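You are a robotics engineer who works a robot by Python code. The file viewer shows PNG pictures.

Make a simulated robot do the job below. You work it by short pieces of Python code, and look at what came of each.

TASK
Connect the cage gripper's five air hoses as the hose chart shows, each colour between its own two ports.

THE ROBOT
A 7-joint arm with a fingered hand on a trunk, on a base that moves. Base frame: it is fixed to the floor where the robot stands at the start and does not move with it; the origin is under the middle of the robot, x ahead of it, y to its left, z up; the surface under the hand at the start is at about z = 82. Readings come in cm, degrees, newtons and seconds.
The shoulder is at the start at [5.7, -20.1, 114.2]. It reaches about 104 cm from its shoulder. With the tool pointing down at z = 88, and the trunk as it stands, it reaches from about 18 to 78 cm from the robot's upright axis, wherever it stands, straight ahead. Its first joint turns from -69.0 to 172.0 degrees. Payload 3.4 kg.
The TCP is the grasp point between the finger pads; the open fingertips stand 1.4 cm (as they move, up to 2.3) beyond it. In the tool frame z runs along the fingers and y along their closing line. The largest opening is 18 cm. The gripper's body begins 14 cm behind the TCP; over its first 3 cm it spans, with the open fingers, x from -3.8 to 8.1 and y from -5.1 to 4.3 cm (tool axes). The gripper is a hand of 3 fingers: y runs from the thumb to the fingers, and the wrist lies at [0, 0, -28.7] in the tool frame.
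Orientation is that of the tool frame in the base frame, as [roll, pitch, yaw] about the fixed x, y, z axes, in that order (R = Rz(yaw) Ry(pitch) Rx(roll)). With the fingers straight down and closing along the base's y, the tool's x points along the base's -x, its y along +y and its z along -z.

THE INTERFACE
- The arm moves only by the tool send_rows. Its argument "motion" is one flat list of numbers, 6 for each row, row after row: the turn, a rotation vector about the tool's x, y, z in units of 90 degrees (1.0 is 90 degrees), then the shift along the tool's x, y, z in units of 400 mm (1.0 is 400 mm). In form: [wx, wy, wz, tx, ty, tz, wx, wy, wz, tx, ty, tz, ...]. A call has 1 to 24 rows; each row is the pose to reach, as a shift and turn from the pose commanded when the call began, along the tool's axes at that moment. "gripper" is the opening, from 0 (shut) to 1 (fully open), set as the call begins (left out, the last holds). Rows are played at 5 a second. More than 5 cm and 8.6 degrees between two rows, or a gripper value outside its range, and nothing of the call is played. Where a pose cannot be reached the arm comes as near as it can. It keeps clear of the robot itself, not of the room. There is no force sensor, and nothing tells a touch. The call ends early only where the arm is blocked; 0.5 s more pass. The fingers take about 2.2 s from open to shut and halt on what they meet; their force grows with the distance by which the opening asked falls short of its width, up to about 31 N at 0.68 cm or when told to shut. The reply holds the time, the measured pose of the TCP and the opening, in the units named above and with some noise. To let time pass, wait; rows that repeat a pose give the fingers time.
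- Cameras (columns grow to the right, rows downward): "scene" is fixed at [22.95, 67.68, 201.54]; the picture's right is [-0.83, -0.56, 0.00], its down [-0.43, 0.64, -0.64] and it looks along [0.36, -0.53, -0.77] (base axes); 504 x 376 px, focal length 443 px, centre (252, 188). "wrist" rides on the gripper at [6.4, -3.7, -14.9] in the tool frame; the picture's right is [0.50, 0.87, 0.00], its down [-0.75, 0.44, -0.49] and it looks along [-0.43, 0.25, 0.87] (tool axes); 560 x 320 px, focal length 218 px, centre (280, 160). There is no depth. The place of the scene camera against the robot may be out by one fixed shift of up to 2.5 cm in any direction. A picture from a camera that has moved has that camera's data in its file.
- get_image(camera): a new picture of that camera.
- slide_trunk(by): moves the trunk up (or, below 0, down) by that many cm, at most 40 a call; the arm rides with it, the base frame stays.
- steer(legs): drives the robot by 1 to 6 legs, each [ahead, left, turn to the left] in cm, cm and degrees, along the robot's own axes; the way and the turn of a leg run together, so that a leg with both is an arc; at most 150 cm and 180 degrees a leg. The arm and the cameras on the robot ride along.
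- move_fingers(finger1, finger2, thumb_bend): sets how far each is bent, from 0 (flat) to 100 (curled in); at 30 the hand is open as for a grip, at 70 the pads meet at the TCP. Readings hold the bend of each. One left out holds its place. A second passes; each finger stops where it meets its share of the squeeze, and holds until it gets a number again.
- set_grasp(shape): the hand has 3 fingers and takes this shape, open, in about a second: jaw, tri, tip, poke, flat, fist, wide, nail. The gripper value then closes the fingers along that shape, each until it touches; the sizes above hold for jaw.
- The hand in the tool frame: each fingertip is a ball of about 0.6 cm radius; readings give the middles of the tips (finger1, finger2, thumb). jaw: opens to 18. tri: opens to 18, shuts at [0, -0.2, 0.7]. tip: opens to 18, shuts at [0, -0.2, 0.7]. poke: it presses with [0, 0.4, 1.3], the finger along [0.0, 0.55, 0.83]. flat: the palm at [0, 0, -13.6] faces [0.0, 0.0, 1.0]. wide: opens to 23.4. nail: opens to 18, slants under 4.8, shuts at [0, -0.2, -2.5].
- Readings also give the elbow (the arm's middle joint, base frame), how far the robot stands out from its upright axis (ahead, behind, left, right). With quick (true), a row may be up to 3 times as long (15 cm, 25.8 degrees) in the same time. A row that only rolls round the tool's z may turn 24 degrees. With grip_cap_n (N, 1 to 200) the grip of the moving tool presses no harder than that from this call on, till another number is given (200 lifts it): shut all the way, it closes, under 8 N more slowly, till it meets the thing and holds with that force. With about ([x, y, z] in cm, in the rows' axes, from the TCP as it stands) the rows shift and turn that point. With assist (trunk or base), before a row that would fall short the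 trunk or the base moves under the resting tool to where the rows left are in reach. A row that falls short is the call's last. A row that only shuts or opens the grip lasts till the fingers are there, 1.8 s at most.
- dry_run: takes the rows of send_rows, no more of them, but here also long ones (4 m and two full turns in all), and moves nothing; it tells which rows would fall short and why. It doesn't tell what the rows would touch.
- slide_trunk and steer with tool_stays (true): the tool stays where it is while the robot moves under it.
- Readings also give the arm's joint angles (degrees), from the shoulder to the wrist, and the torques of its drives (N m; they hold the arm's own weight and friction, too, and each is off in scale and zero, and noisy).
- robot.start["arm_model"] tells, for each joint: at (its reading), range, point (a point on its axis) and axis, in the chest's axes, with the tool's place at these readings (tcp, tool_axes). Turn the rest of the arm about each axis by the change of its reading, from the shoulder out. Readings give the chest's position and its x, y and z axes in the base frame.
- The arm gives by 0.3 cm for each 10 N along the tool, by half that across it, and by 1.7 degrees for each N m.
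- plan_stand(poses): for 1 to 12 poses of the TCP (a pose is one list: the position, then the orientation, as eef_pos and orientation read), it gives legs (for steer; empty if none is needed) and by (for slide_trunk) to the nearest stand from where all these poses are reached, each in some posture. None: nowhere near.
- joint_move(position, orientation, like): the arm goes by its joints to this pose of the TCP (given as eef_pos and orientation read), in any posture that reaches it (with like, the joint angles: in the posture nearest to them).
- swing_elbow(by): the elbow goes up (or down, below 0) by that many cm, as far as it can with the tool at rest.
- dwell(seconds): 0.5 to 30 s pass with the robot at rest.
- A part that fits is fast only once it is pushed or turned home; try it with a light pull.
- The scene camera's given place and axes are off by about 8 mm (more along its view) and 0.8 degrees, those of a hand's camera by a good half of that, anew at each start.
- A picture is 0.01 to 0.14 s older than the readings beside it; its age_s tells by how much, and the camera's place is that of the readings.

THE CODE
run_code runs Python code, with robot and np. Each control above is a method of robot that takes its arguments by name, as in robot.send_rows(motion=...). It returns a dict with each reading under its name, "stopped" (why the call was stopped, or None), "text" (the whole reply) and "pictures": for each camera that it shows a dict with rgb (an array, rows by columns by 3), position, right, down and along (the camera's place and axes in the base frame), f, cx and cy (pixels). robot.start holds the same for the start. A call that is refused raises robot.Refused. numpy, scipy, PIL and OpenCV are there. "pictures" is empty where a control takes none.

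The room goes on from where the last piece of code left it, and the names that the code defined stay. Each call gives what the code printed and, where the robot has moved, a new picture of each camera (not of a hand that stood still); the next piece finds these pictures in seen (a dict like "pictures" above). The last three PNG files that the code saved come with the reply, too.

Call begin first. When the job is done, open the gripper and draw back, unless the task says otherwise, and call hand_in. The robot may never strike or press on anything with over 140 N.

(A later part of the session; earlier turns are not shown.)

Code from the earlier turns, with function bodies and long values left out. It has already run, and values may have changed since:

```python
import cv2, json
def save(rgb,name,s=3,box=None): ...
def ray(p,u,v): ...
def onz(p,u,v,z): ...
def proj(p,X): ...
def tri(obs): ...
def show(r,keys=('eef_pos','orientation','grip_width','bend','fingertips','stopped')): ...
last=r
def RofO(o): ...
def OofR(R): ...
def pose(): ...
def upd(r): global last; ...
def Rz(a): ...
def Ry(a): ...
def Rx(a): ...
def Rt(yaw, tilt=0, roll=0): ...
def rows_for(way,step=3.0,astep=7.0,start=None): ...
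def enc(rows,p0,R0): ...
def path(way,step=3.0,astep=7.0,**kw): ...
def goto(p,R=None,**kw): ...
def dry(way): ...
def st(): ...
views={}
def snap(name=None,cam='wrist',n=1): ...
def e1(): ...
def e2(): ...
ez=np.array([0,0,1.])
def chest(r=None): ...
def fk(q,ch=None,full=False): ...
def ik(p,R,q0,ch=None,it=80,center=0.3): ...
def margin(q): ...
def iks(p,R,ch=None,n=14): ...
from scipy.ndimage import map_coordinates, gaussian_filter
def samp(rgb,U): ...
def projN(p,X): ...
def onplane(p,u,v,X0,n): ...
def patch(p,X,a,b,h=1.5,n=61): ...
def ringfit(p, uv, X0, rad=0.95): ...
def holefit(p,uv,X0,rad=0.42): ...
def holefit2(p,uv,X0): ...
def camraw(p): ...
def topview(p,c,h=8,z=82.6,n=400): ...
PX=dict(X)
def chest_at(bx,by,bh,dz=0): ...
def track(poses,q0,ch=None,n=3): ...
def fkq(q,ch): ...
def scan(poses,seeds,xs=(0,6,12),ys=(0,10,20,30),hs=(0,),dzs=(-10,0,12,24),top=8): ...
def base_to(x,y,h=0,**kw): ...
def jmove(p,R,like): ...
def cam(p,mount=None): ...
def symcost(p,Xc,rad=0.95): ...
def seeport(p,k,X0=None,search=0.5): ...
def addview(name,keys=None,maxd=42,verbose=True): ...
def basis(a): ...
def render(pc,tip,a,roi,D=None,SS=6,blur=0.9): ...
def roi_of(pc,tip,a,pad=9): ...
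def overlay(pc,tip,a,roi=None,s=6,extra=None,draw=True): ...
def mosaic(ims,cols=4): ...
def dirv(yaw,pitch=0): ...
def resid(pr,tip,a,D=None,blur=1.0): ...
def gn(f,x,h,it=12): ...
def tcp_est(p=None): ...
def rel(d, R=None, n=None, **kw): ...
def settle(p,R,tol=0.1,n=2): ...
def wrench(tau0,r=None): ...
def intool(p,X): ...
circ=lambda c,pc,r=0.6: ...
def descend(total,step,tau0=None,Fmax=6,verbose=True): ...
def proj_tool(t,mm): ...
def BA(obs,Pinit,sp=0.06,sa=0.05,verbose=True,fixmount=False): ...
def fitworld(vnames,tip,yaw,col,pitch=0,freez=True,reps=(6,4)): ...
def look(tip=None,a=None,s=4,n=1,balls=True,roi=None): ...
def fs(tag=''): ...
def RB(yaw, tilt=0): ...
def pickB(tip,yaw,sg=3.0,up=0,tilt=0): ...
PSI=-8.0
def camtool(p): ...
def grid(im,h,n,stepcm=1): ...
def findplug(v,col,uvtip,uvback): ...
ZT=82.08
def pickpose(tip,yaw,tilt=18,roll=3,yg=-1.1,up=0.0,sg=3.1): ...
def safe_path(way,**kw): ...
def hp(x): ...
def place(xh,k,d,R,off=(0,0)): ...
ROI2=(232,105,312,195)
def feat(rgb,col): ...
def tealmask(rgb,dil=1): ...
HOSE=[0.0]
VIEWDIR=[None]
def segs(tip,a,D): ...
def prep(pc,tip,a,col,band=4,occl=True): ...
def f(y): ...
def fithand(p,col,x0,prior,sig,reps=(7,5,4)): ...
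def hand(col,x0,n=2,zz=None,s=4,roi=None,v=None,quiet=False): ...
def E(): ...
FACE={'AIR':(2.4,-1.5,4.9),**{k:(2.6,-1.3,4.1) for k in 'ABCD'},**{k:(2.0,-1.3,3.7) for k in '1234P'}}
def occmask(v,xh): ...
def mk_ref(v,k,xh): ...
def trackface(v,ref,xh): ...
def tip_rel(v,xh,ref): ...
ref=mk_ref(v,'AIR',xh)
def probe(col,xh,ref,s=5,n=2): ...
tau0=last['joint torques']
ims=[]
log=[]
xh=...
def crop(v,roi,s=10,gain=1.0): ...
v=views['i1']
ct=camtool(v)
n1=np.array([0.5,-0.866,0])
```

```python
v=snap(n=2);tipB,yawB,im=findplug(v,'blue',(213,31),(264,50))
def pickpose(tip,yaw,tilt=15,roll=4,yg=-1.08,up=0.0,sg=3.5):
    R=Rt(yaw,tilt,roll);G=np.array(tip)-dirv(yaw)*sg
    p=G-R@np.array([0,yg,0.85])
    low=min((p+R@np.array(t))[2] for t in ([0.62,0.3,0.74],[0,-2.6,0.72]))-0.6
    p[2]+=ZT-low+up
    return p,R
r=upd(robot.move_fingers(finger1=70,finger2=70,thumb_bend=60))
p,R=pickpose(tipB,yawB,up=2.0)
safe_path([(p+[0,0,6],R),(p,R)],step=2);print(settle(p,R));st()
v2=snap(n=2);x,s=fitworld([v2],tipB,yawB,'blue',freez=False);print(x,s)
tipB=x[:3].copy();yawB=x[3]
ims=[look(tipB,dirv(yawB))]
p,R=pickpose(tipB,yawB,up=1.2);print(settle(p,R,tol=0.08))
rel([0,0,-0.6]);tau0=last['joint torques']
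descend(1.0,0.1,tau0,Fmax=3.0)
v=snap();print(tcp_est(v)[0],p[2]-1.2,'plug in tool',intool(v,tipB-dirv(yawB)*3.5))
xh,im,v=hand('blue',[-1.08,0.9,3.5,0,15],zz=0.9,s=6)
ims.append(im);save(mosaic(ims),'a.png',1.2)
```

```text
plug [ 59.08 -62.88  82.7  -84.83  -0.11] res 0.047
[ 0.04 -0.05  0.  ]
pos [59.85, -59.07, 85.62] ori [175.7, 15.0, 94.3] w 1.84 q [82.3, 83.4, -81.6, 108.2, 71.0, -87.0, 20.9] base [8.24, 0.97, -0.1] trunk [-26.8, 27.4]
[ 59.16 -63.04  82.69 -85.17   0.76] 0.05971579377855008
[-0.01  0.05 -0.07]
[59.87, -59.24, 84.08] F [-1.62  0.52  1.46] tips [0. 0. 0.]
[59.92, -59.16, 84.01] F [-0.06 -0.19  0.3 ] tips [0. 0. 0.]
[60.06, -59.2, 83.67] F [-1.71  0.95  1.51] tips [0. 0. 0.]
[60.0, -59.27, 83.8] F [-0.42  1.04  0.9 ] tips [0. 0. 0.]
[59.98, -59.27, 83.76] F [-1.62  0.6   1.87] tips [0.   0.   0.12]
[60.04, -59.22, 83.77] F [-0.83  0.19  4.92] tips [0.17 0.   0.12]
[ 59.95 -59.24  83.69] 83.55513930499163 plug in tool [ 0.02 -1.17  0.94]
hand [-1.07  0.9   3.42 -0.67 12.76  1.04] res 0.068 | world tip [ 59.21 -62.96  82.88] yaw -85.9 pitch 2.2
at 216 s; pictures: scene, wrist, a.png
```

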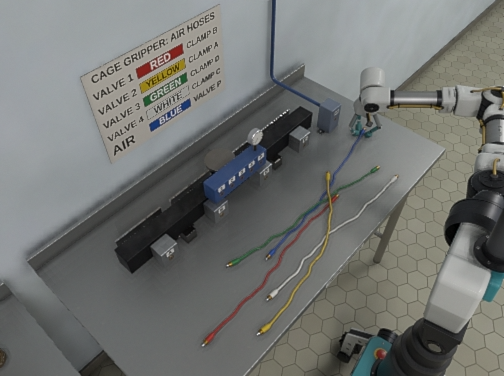

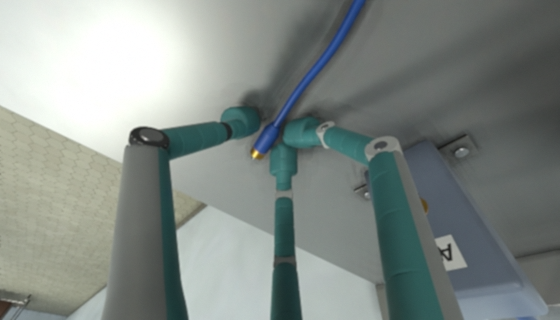

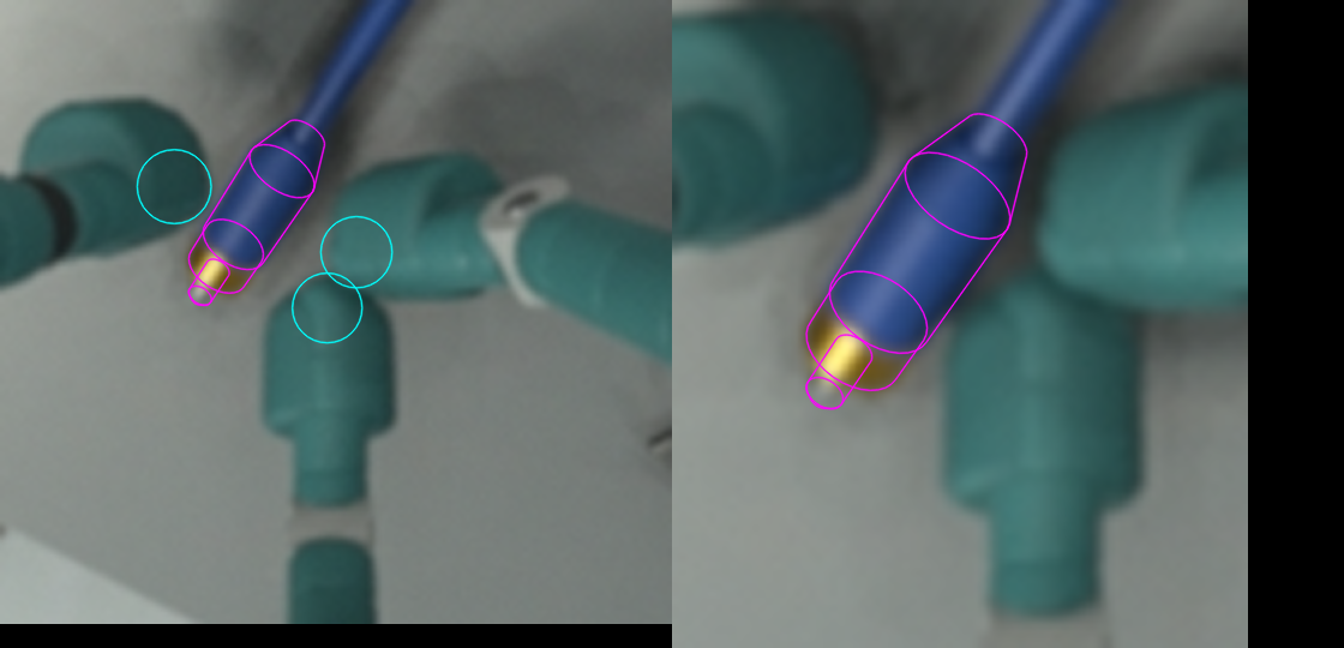

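```python
ims=[]
r=upd(robot.move_fingers(thumb_bend=63.5));upd(robot.dwell(seconds=0.5));fs();xh,im,v=hand('blue',xh,zz=0.9);ims.append(im)
rel([0,0,-0.25]);fs();xh,im,v=hand('blue',xh,zz=0.9);ims.append(im)
r=upd(robot.move_fingers(thumb_bend=67.5));upd(robot.dwell(seconds=0.5));fs();xh,im,v=hand('blue',xh,zz=0.9);ims.append(im)
rel([0,0,0.9],step=0.3);fs();xh,im,v=hand('blue',xh,zz=1.0);ims.append(im)
rel([0,0,1.5],step=0.5);fs();xh,im,v=hand('blue',xh,zz=1.0);ims.append(im)
ims.append(crop(v,ROI2,4))
save(mosaic(ims,3),'a.png',1.6)
```

```text
[60.09, -59.2, 83.6] [70.0, 70.0, 62.0] [[0.68, 0.41, 0.73], [-0.56, 0.4, 0.72], [0.09, -1.89, 0.49]] 0.91 F [1.5  0.72 2.37]
hand [-1.06  0.9   3.42 -4.78  1.75  4.56] res 0.076 | world tip [ 58.88 -62.86  83.33] yaw -91.0 pitch 12.7
 [59.81, -59.18, 83.65] [70.0, 70.0, 61.0] [[0.54, 0.21, 0.69], [-0.53, 0.23, 0.78], [0.04, -2.56, 0.63]] 1.37 F [-2.08  1.5   7.75]
hand [-1.02  0.9   3.42 -2.38  8.05  1.46] res 0.072 | world tip [ 59.   -62.91  83.05] yaw -88.1 pitch 6.8
 [59.81, -59.34, 83.71] [70.0, 70.0, 66.0] [[0.57, 0.23, 0.73], [-0.63, 0.24, 0.65], [-0.06, -1.86, 0.86]] 0.78 F [-3.84  0.84 10.34]
hand [-0.71  0.9   3.26 -1.94  9.89  2.35] res 0.083 | world tip [ 59.25 -62.84  83.11] yaw -87.4 pitch 4.9
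 [59.91, -59.19, 84.14] [69.0, 69.0, 69.0] [[0.53, 0.58, 0.76], [-0.56, 0.6, 0.7], [-0.04, -1.57, 1.13]] 0.73 F [ 0.5   0.2  -1.75]
hand [-0.42  1.    3.26 -1.15 11.31  4.04] res 0.083 | world tip [ 59.71 -62.7   83.29] yaw -86.6 pitch 3.5
 [59.95, -59.2, 85.57] [70.0, 70.0, 69.0] [[0.62, 0.21, 0.84], [-0.54, 0.21, 0.78], [-0.03, -1.93, 1.21]] 0.65 F [ 0.19  0.67 -1.38]
hand [-0.64  1.    3.23 -0.67 14.72  6.29] res 0.079 | world tip [ 59.47 -62.71  84.56] yaw -85.9 pitch 0.0
at 224 s; pictures: scene, wrist, a.png
```

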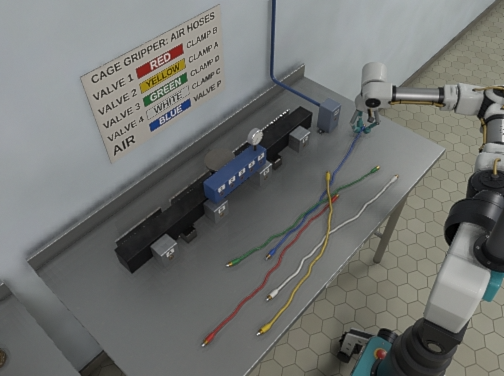

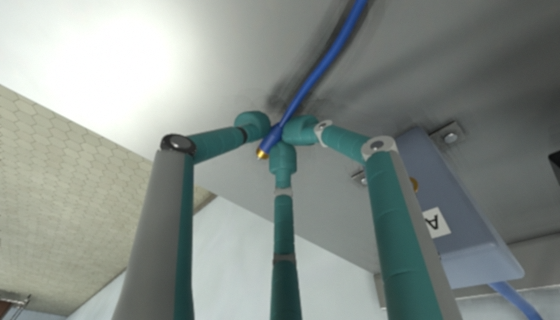

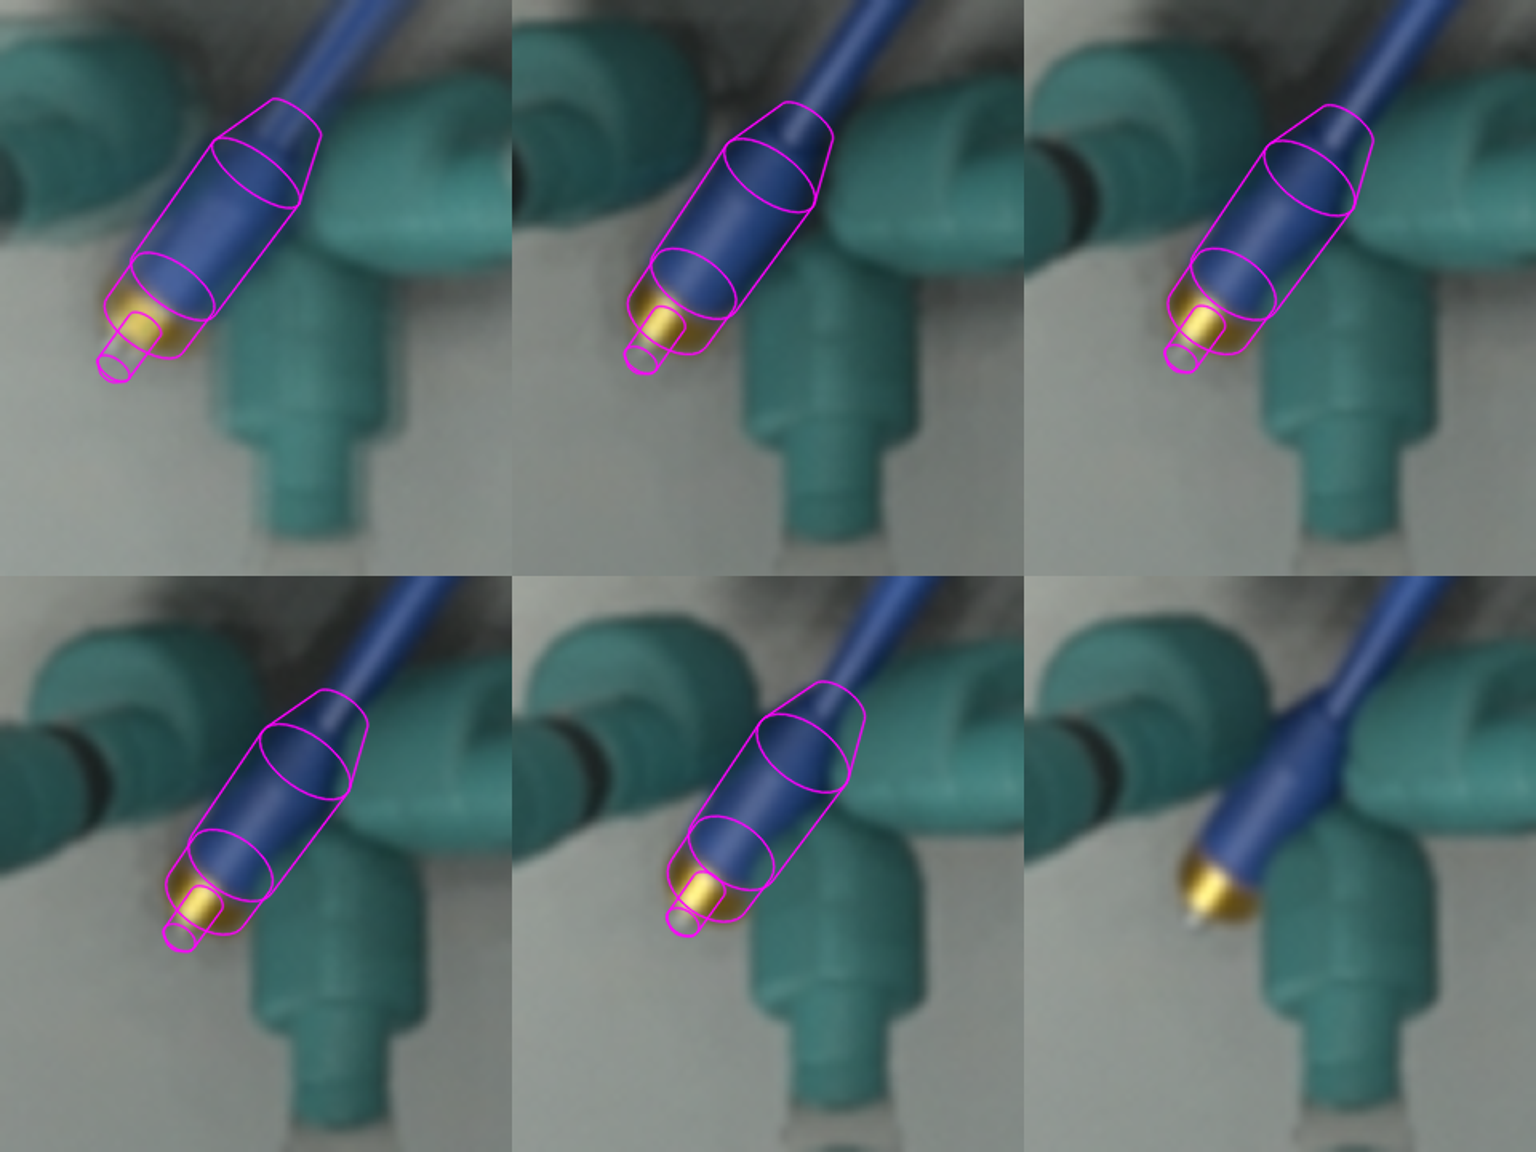

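```python
def still(n=4):
    vs_=[snap() for i in range(n)]
    a=[cv2.GaussianBlur(v['rgb'][105:175,232:312].astype(np.float32),(0,0),1.0) for v in vs_]
    return [round(float(np.abs(x/x.mean()-a[0]/a[0].mean()).mean()),3) for x in a[1:]]
print(still())
ZZ=1.25
xh,im,v=hand('blue',xh)
p,R=place(xh,'AIR',2.5,Rt(PSI+2,18,0));p0,R0=pose()
safe_path([(p0+[0,0,2],R0),((p0+p)/2+[-0.5,0,1.0],Rt(-45,17,0)),(p,R)],step=1,astep=4);fs();print(still())
xh,im,v=hand('blue',xh,s=8)
save(mosaic([im,crop(v,ROI2,8,1.6)]),'a.png',1)
```

```text
[0.004, 0.004, 0.005]
hand [-0.59  1.25  3.34 -1.13 11.99  5.88] res 0.078 | world tip [ 59.51 -62.87  84.47] yaw -86.6 pitch 2.7
 [62.81, -54.32, 88.57] [70.0, 70.0, 69.0] [[0.62, 0.21, 0.84], [-0.61, 0.25, 0.76], [-0.03, -1.93, 1.21]] 0.65 F [0.32 0.64 1.8 ]
[0.005, 0.01, 0.005]
hand [-0.57  1.25  3.33 -3.94 11.01 -3.05] res 0.064 | world tip [ 66.3  -55.47  87.73] yaw -10.2 pitch 7.0
at 229 s; pictures: scene, wrist, a.png
```

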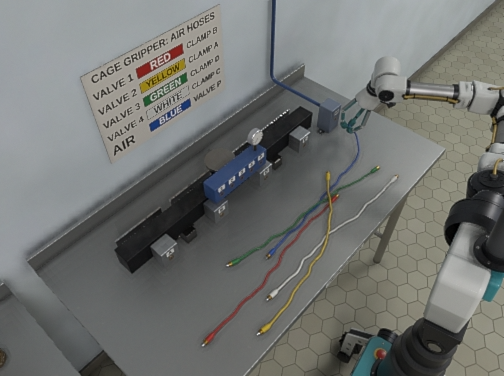

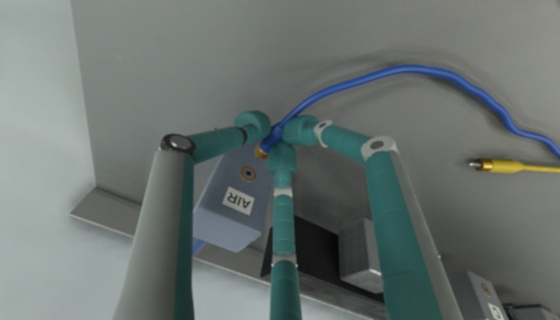

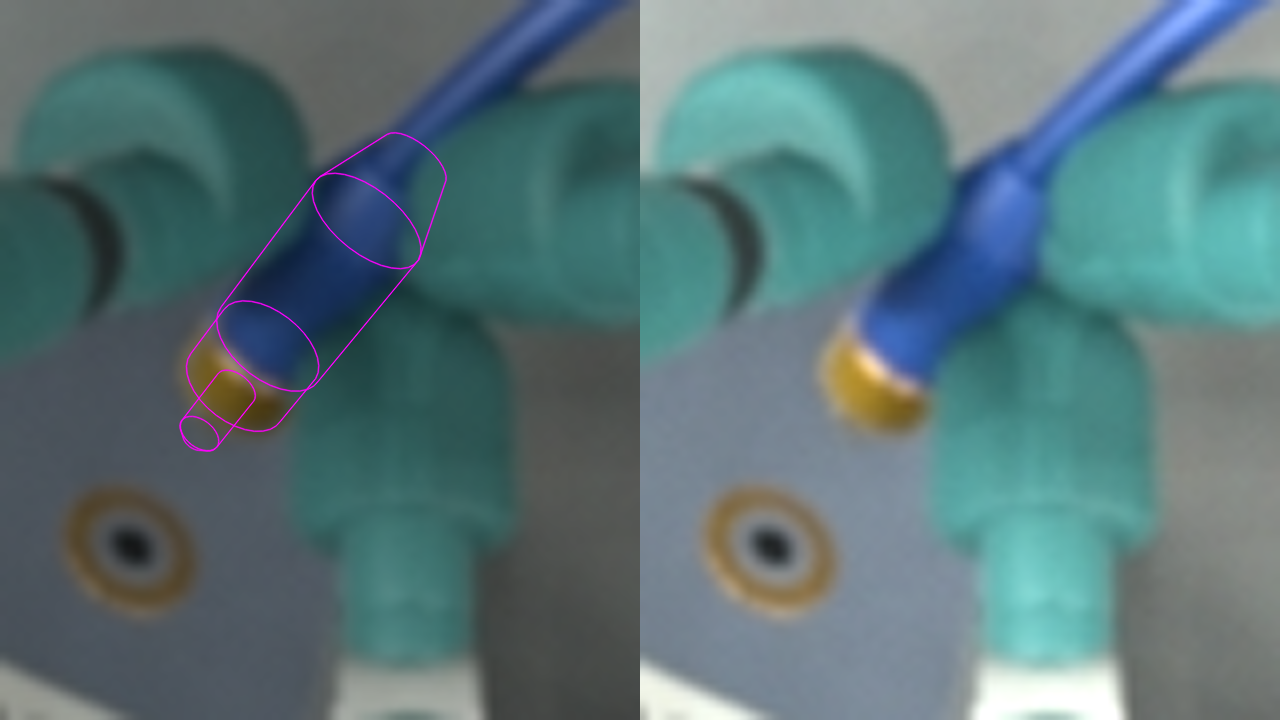

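```python
ROI3=(238,125,298,185)
def advance(col,xh,ref,dstop,aim=(0,0.08),Fmax=5,nmax=14,gain=0.6,step=None,maxcorr=0.15):
    ims=[]
    for i in range(nmax):
        v=snap(n=2);d,w,q=tip_rel(v,xh,ref);F=E()@wrench(tau0)
        print('tip',d,'q %.2f'%q,'F',F.round(1),np.array(last['fingertips']).ravel())
        ims.append(crop(v,ROI3,7,1.8));LOG.append(v)
        if F[0]<-Fmax or d[0]>=dstop: break
        s=step or (0.4 if d[0]<-1.2 else 0.2)
        c=np.clip(-gain*(d[1:]-aim),-maxcorr,maxcorr);c[np.abs(d[1:]-aim)<0.04]=0
        rel(E().T@np.r_[s,c])
    return ims
LOG=[]
ref=mk_ref(v,'AIR',xh)
rel(0.5*e1());tau0=last['joint torques']
ims=advance('blue',xh,ref,0.3,nmax=16)
save(mosaic(ims[-8:]),'a.png',1)
```

```text
tip [-2.03 -0.24  0.18] q 0.15 F [0. 0. 0.] [ 0.62  0.21  0.84 -0.61  0.25  0.76 -0.03 -1.93  1.21]
tip [-1.6  -0.04  0.15] q 0.28 F [ 0.7 -0.1 -0. ] [ 0.62  0.21  0.84 -0.61  0.25  0.76 -0.03 -1.93  1.21]
tip [-1.25 -0.06  0.13] q 0.43 F [ 1.8 -0.9 -1.1] [ 0.62  0.21  0.84 -0.61  0.25  0.76 -0.03 -1.93  1.21]
tip [-0.82  0.02  0.11] q 0.54 F [ 0.5 -0.6 -1.4] [ 0.62  0.21  0.84 -0.61  0.25  0.76 -0.03 -1.93  1.21]
tip [-0.63  0.01  0.06] q 0.58 F [ 0.6 -0.3 -0.5] [ 0.62  0.21  0.84 -0.61  0.25  0.76 -0.03 -1.93  1.21]
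tip [-0.33  0.04  0.07] q 0.63 F [ 0.6 -0.5 -1.2] [ 0.62  0.21  0.84 -0.61  0.25  0.76 -0.03 -1.93  1.21]
tip [-0.13  0.    0.01] q 0.64 F [ 0.5 -0.5 -0.5] [ 0.62  0.21  0.84 -0.61  0.25  0.76 -0.03 -1.93  1.21]
tip [-0.09  0.04  0.11] q 0.64 F [ 0.2 -0.7 -2.5] [ 0.62  0.21  0.84 -0.61  0.25  0.76 -0.03 -1.93  1.21]
tip [0.1  0.02 0.08] q 0.65 F [-2.6 -0.9 -2.4] [ 0.66  0.3   0.87 -0.5   0.22  0.79 -0.03 -1.93  1.21]
tip [ 0.31 -0.    0.01] q 0.68 F [-5.7 -1.1 -2.1] [ 0.71  0.07  0.8  -0.5   0.22  0.79 -0.03 -1.93  1.21]
at 236 s; pictures: scene, wrist, a.png
```

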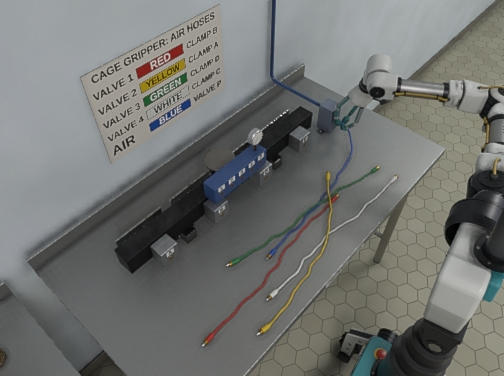

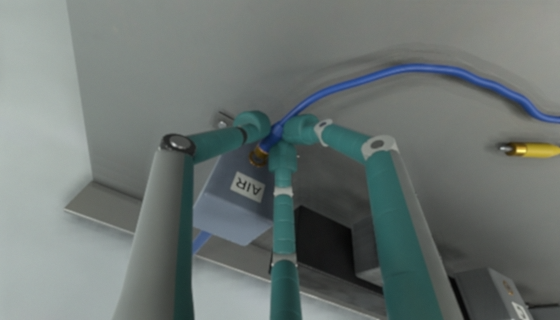

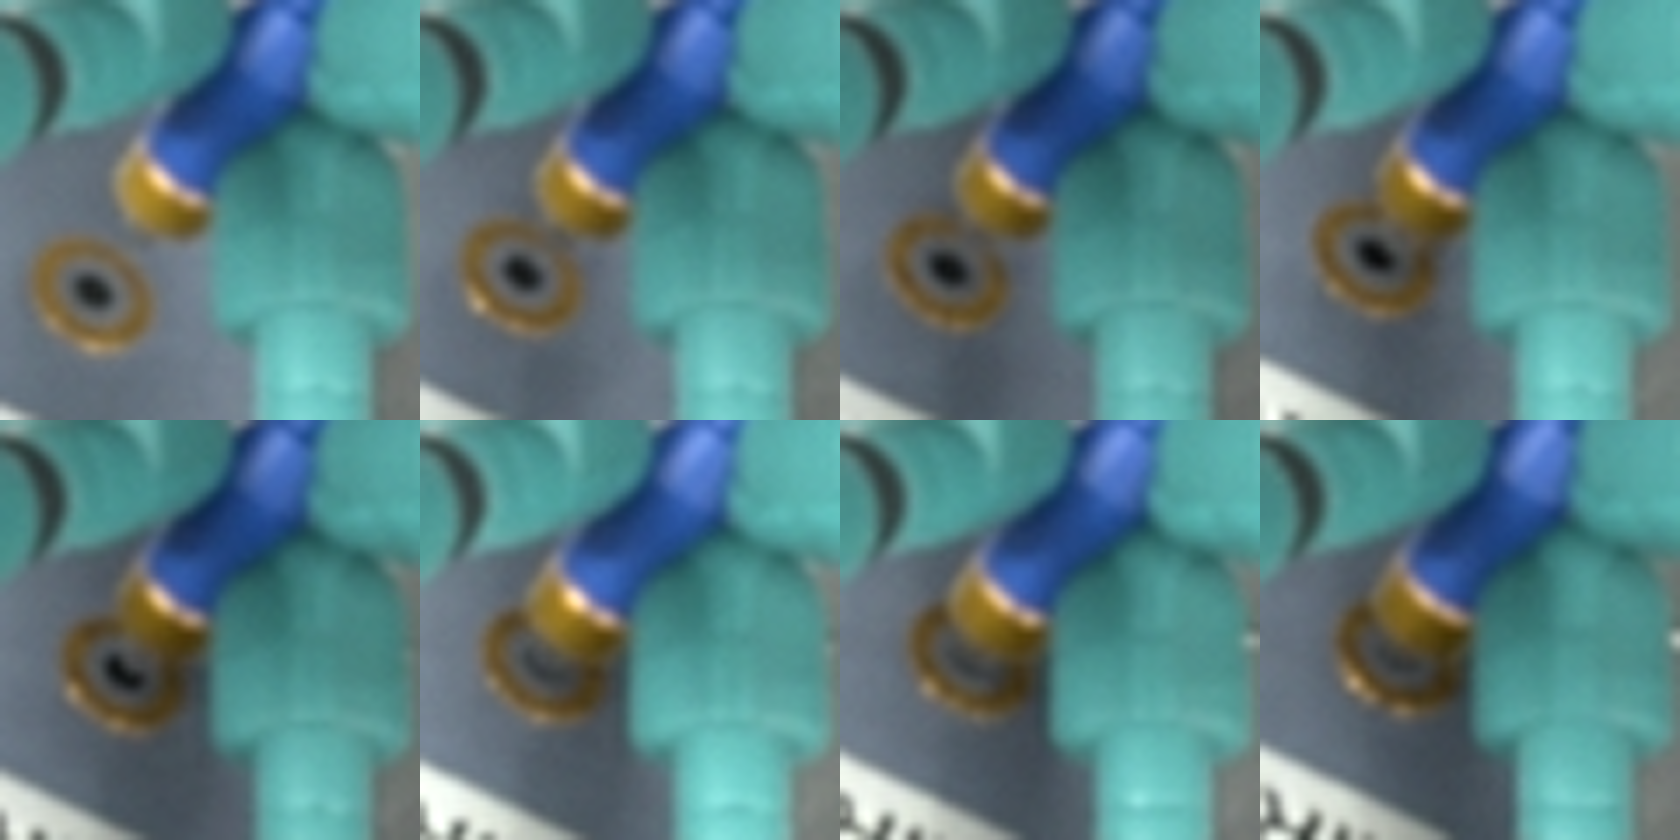

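```python
def push(n,step,xh,ref,Fmax=12,dirn=None):
    ims=[]
    for i in range(n):
        rel(step*(e1() if dirn is None else dirn))
        v=snap(n=2);d,w,q=tip_rel(v,xh,ref);F=E()@wrench(tau0)
        print('tip',d,'q %.2f'%q,'F',F.round(1),np.array(last['fingertips']).ravel(),'tcp',E()@(tcp_est(v)[0]-PX[ref['k']]))
        ims.append(crop(v,ROI3,7,1.8));LOG.append(v)
        if abs(F[0])>Fmax: break
    return ims
ims=push(3,0.15,xh,ref,Fmax=11)
save(mosaic(ims),'a.png',1)
```

```text
tip [ 0.33 -0.    0.02] q 0.67 F [-5.7 -1.1 -2.2] [ 0.71  0.07  0.8  -0.43  0.18  0.81 -0.03 -1.93  1.21] tcp [-3.42  0.71  0.81]
tip [ 0.45 -0.01  0.02] q 0.65 F [-7.8 -1.  -2.4] [ 0.8   0.11  0.82 -0.25  0.22  0.72 -0.03 -1.93  1.21] tcp [-3.27  0.64  0.84]
tip [ 0.61 -0.13  0.13] q 0.54 F [-2.1 -1.8 -2. ] [ 0.08  0.81  0.48 -0.88  0.57  0.69  0.01 -1.41  1.13] tcp [-3.09  0.6   0.83]
at 237 s; pictures: scene, wrist, a.png
```

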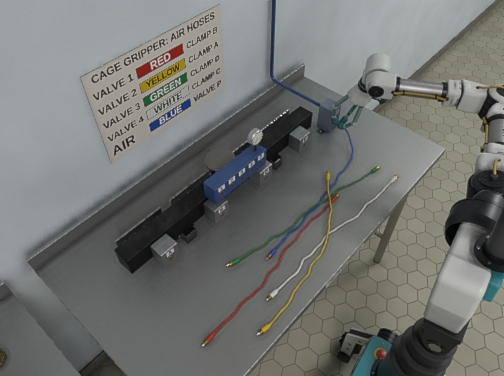

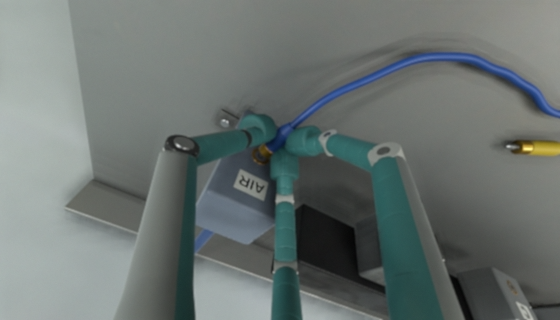

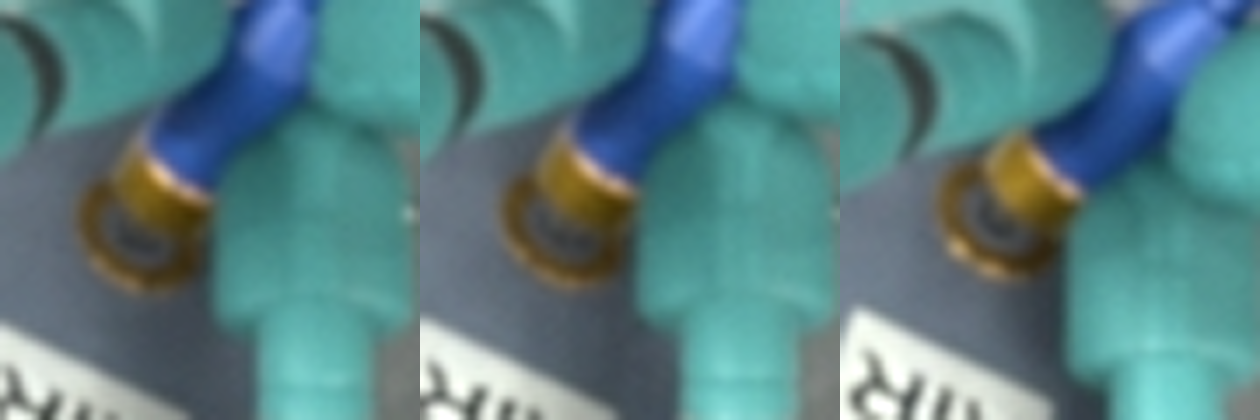

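```python
v=snap(n=6)
ims=[]
for vv in LOG[5:]+[v]:
    pc=cam(vv);Xp,q=trackface(vv,ref,xh)
    im=np.clip(patch(pc,Xp-0.5*ez,-e2(),-ez,2.0,400)*2.2,0,255).astype(np.uint8).copy()
    cv2.circle(im,(200,150),28,(255,0,0),1);cv2.circle(im,(200,150),88,(255,0,0),1)
    ims.append(im)
save(mosaic(ims,5),'a.png',1)
save(crop(v,(225,100,325,190),10,1.6),'b.png',1)
print(still())
```

```text
[0.005, 0.005, 0.007]
at 237 s; pictures: a.png, b.png
```

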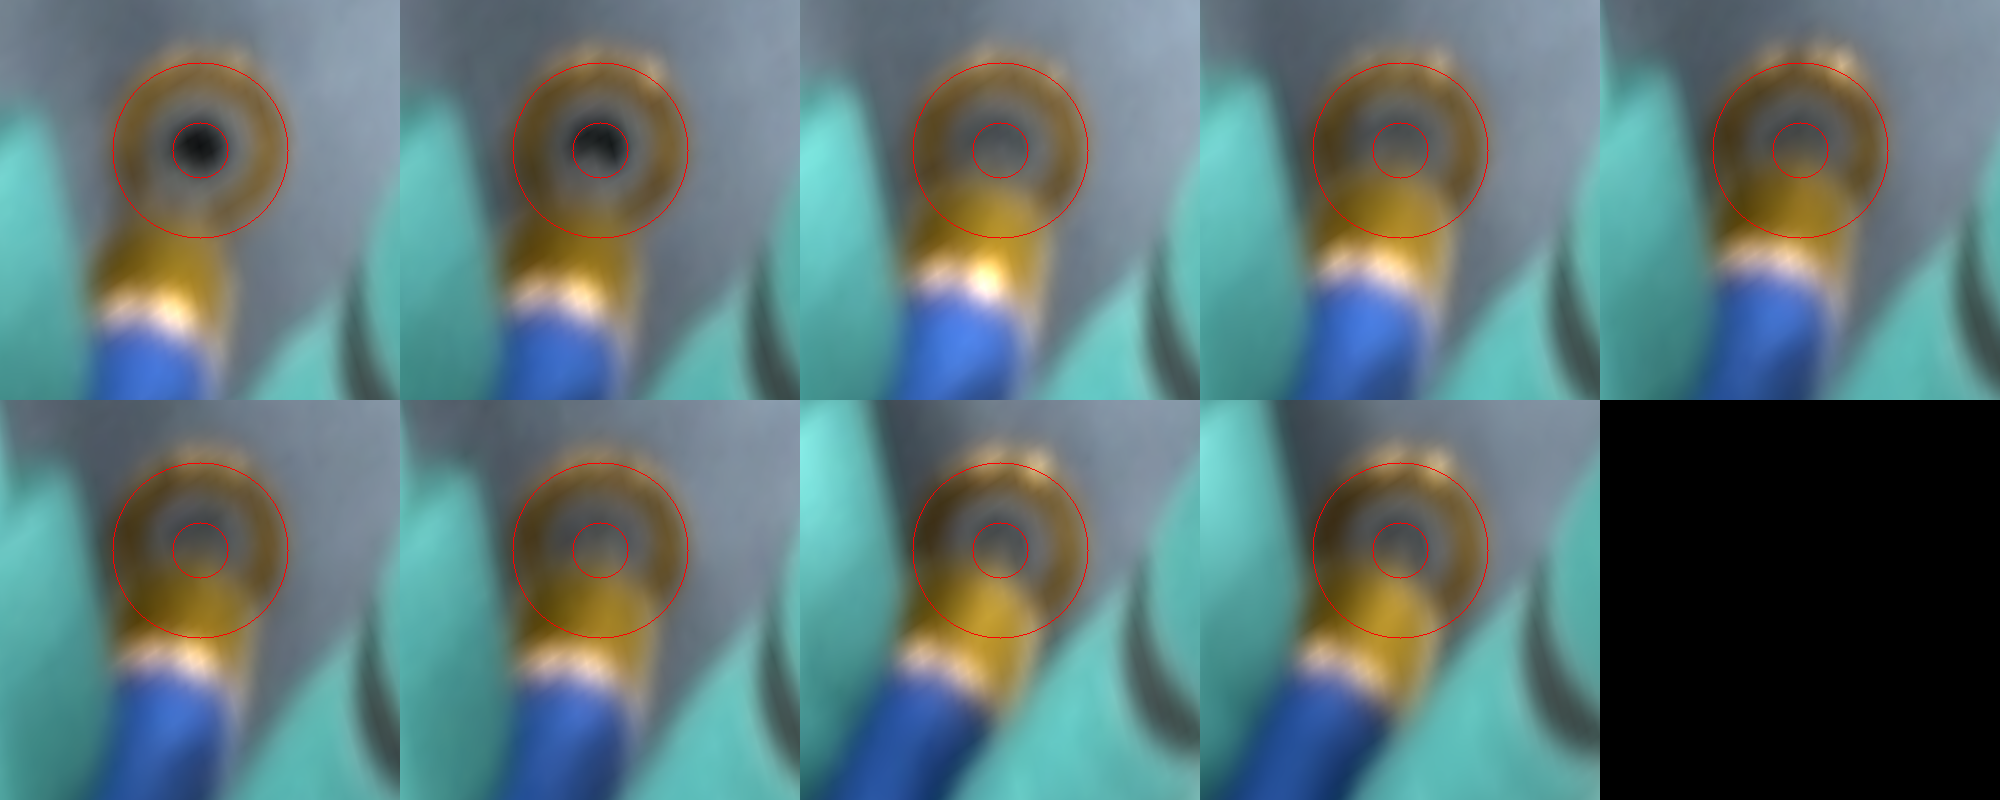

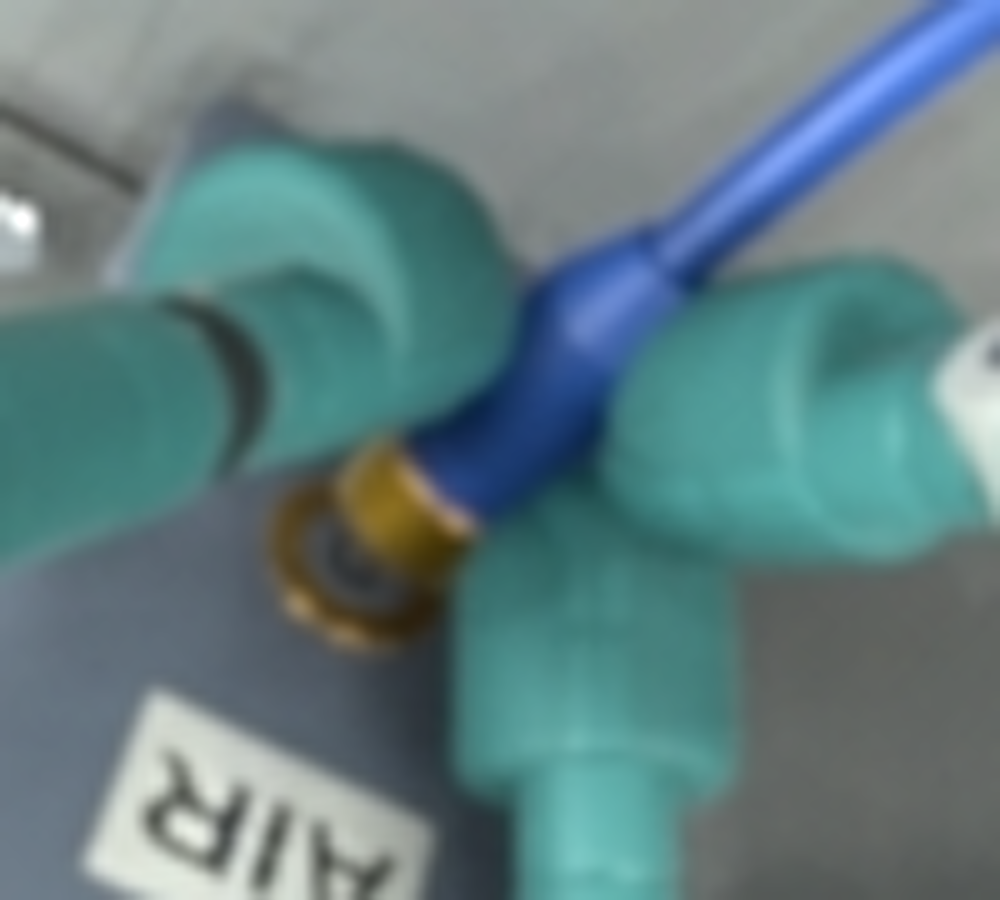

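```python
def fitport(v,col,Xp,x0=(0.15,0,5),sig=(1,30,30),lat=0.03,reps=(6,4)):
    # x: depth of the tip in the hole, yaw, pitch (port axes), tip offsets left/up, hose bend
    pc=cam(v)
    def ta(x):
        a=E().T@dirv(x[1],x[2]);return Xp+a*x[0]+x[3]*e2()+x[4]*ez,a
    x=np.r_[x0,0,0,0];prior=x.copy();sg=np.r_[sig,lat,lat,30]
    VIEWDIR[0]=(Xp-pc['position'])/np.linalg.norm(Xp-pc['position'])
    def f(x):
        HOSE[0]=x[5];return np.r_[resid(pr,*ta(x)),(x-prior)/sg*0.3]
    for b in reps:
        HOSE[0]=x[5];t,a=ta(x);pc_,roi,M,F=prep(pc,t,a,col,band=b)
        yy,xx=np.mgrid[roi[1]:roi[3],roi[0]:roi[2]]+0.5
        ua,ub=projN(pc,np.array([t-a*1.45,t-a*2.45]));d=ub-ua;d/=np.linalg.norm(d)
        M=M&(((xx-ua[0])*d[0]+(yy-ua[1])*d[1])>-5.5)
        pr=(pc,roi,M,feat(pc['rgb'][roi[1]:roi[3],roi[0]:roi[2]],col)[M])
        x,r=gn(f,x,[.04,.7,.7,.02,.02,2])
    HOSE[0]=0;VIEWDIR[0]=None
    return x,overlay(pc,*ta(x),ROI2,s=5)
ims=[]
for vv in LOG[7:]+[v]:
    Xp,q=trackface(vv,ref,xh);x,im=fitport(vv,'blue',Xp,x0=(0.15,-5,8),lat=0.01);print(x);ims.append(im)
save(mosaic(ims,4),'a.png',1)
```

```text
[ 0.27 -4.65 15.2  -0.   -0.   -6.83]
[ 0.38 -3.97 15.36  0.    0.   -8.76]
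[ 0.5  -3.53 17.79  0.    0.   -9.41]
[ 0.5  -3.48 17.12  0.    0.   -9.  ]
[  0.49  -3.06  18.89  -0.    -0.   -10.46]
[  0.41 -13.13  15.63   0.     0.     0.67]
[  0.45 -13.58  17.     0.     0.    -0.06]
at 237 s; pictures: a.png
```

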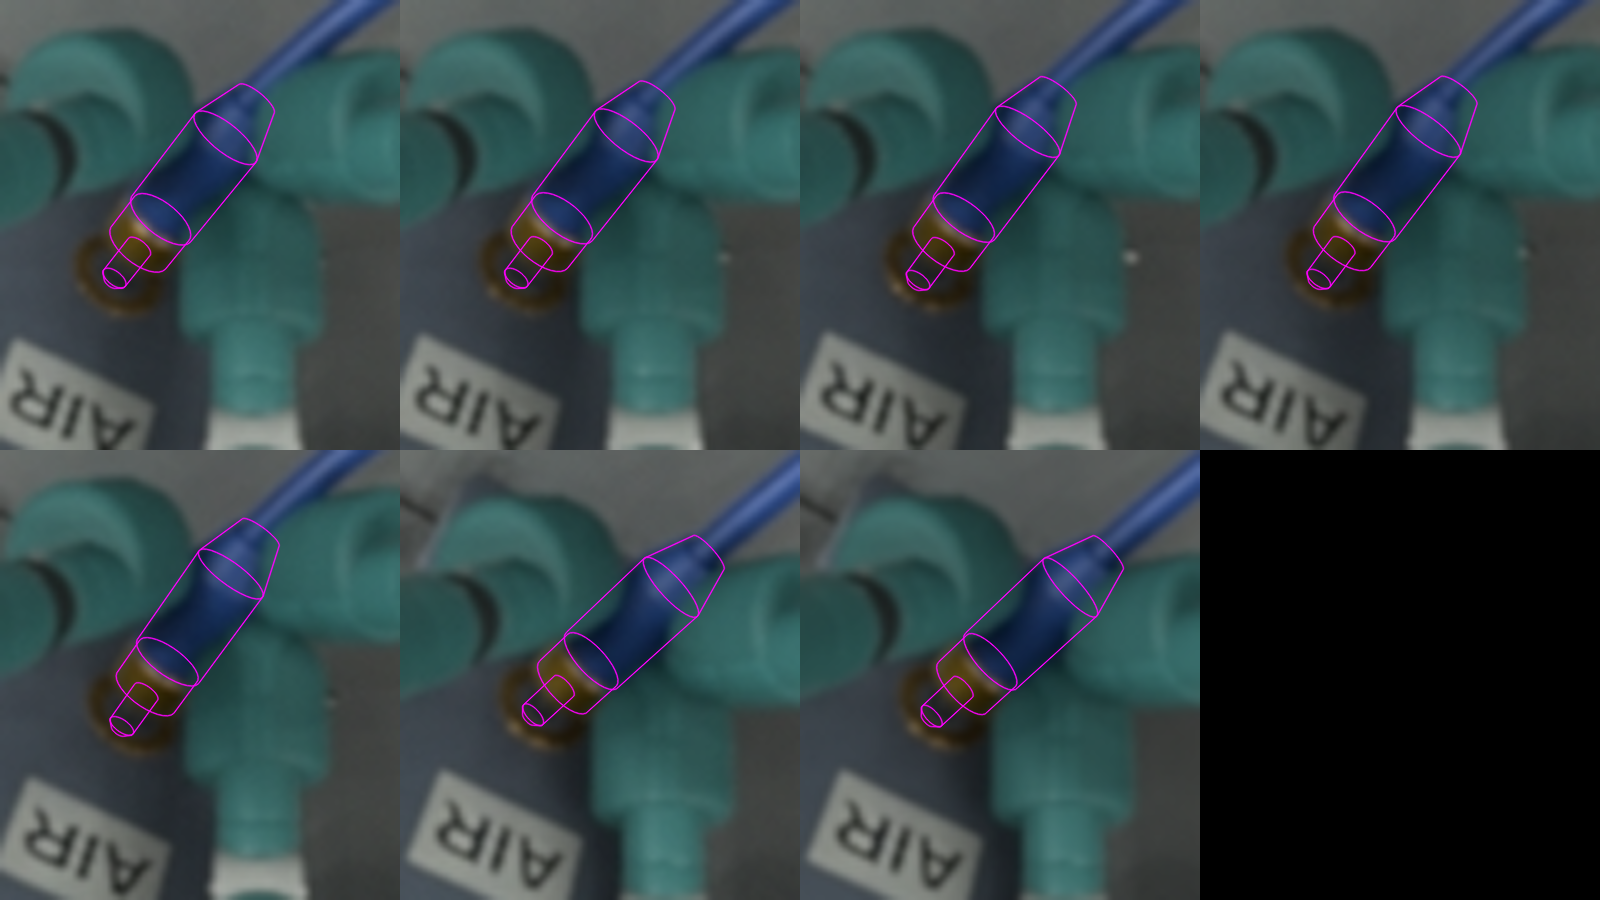

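```python
ims=[]
def pstate(col,x0=(0.3,-5,8)):
    v=snap(n=2);Xp,q=trackface(v,ref,xh);x,im=fitport(v,col,Xp,x0=x0,lat=0.01);F=E()@wrench(tau0)
    print('depth %.2f yaw %.1f pitch %.1f'%tuple(x[:3]),'F',F.round(1),np.array(last['fingertips']).ravel(),'tcp',E()@(tcp_est(v)[0]-Xp));LOG.append(v)
    return x,crop(v,ROI2,5,1.8)
for i in range(4):
    rel(E().T@np.array([0.03,-0.2,0.17]));x,im=pstate('blue');ims.append(im)
save(mosaic(ims,4),'a.png',1)
```

```text
depth 0.18 yaw -3.7 pitch 10.3 F [ 3.3 -1.3 -3. ] [ 0.93 -0.28  0.63 -0.29 -0.03  0.5   0.02 -1.01  1.02] tcp [-2.81  0.53  0.96]
depth -0.38 yaw 4.9 pitch -13.0 F [ 0.4 -1.  -1.2] [ 0.56  0.36  0.83 -0.62  0.31  0.76 -0.03 -0.99  0.89] tcp [-2.73  0.37  1.17]
depth -0.14 yaw -3.1 pitch 10.0 F [ 0.5 -1.2 -2.1] [ 0.56  0.36  0.83 -0.62  0.31  0.76 -0.03 -0.99  0.89] tcp [-2.72  0.12  1.35]
depth -0.08 yaw -7.3 pitch 21.8 F [ 1.2 -0.6 -2.5] [ 0.56  0.36  0.83 -0.59  0.33  0.72 -0.03 -0.99  0.89] tcp [-2.7  -0.05  1.51]
at 240 s; pictures: scene, wrist, a.png
```

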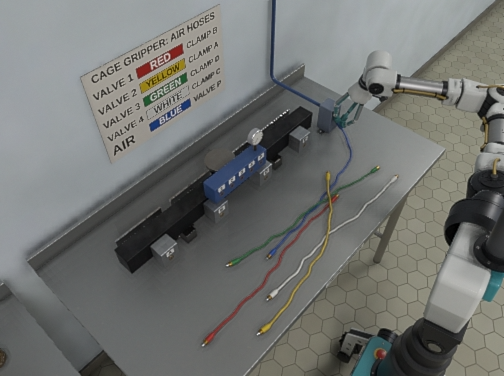

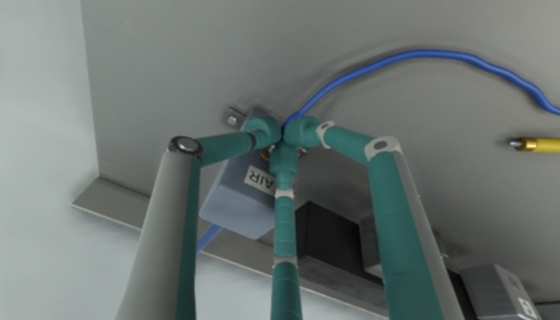

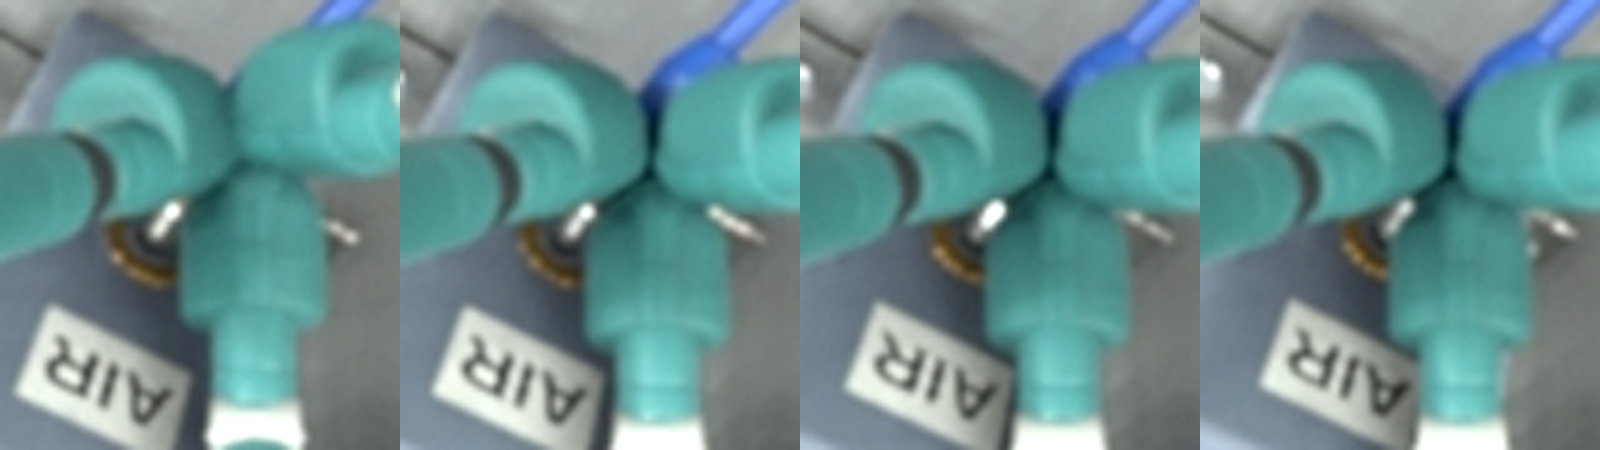

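```python
rel(E().T@np.array([-1.0,0,2.0]),step=0.7)
r=upd(robot.move_fingers(finger1=56,finger2=56,thumb_bend=54))
ims=[];hv=[]
for dp,R in [((-6,0,3.5),Rt(PSI,30)),((-4.5,4,4),Rt(PSI-60,25)),((-4.5,-3,4),Rt(PSI+40,30))]:
    safe_path([(PX['AIR']+E().T@np.array(dp),R)],step=1.5)
    v=snap(n=3);hv.append(v);uv=projN(cam(v),PX['AIR']-2*e1()).astype(int)
    ims.append(crop(v,(uv[0]-40,uv[1]-40,uv[0]+40,uv[1]+40),7,1.4))
save(mosaic(ims,4),'a.png',1)
```

```text
at 250 s; pictures: scene, wrist, a.png
```

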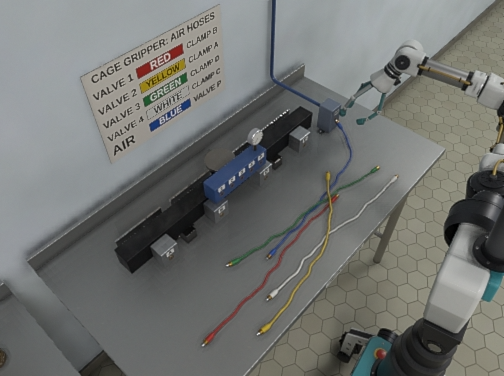

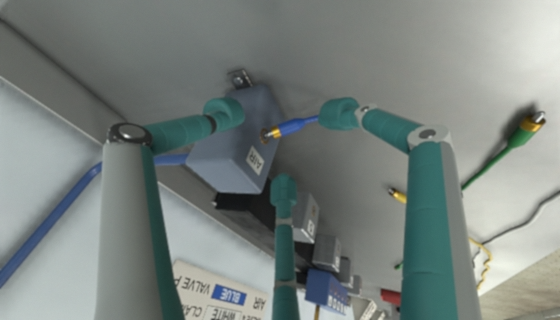

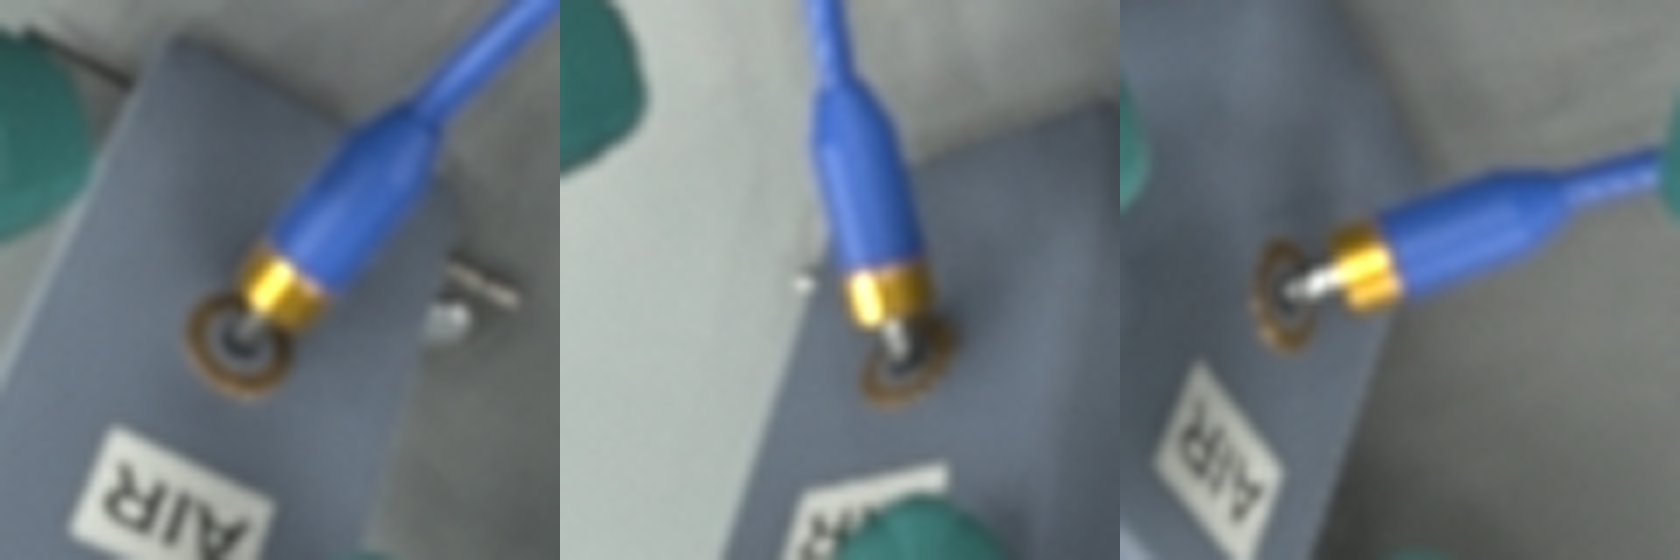

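```python
def fitmulti(vl,col,tip,yaw,pitch,reps=(7,5,4),s=5):
    x=np.r_[tip,yaw,pitch,np.zeros(len(vl)),np.zeros(3*len(vl))];n=len(vl)
    pcs=[cam(v) for v in vl]
    def each(x,i):
        VIEWDIR[0]=(x[:3]-pcs[i]['position'])/np.linalg.norm(x[:3]-pcs[i]['position']);HOSE[0]=x[5+i]
        return x[:3]+x[5+n+3*i:8+n+3*i],dirv(x[3],x[4])
    def f(x): return np.concatenate([resid(prs[i],*each(x,i)) for i in range(n)]+[x[5:5+n]/100,x[5+n:]*8])
    for b in reps:
        prs=[prep(pcs[i],*each(x,i),col,band=b) for i in range(n)]
        x,r=gn(f,x,[.04,.04,.04,.7,.7]+[2]*n+[.03]*(3*n))
    ims=[overlay(pcs[i],*each(x,i),s=s) for i in range(n)]
    HOSE[0]=0;VIEWDIR[0]=None
    return x[:5],ims
x,ims=fitmulti(hv,'blue',PX['AIR'],PSI-5,25)
print(x,'tip in port axes',E()@(x[:3]-PX['AIR']),'yaw rel',x[3]-PSI)
save(mosaic(ims),'a.png',1)
```

```text
[ 68.86 -55.5   87.48 -17.69  30.57] tip in port axes [-0.02  0.01  0.02] yaw rel -9.689530648104572
at 250 s; pictures: a.png
```

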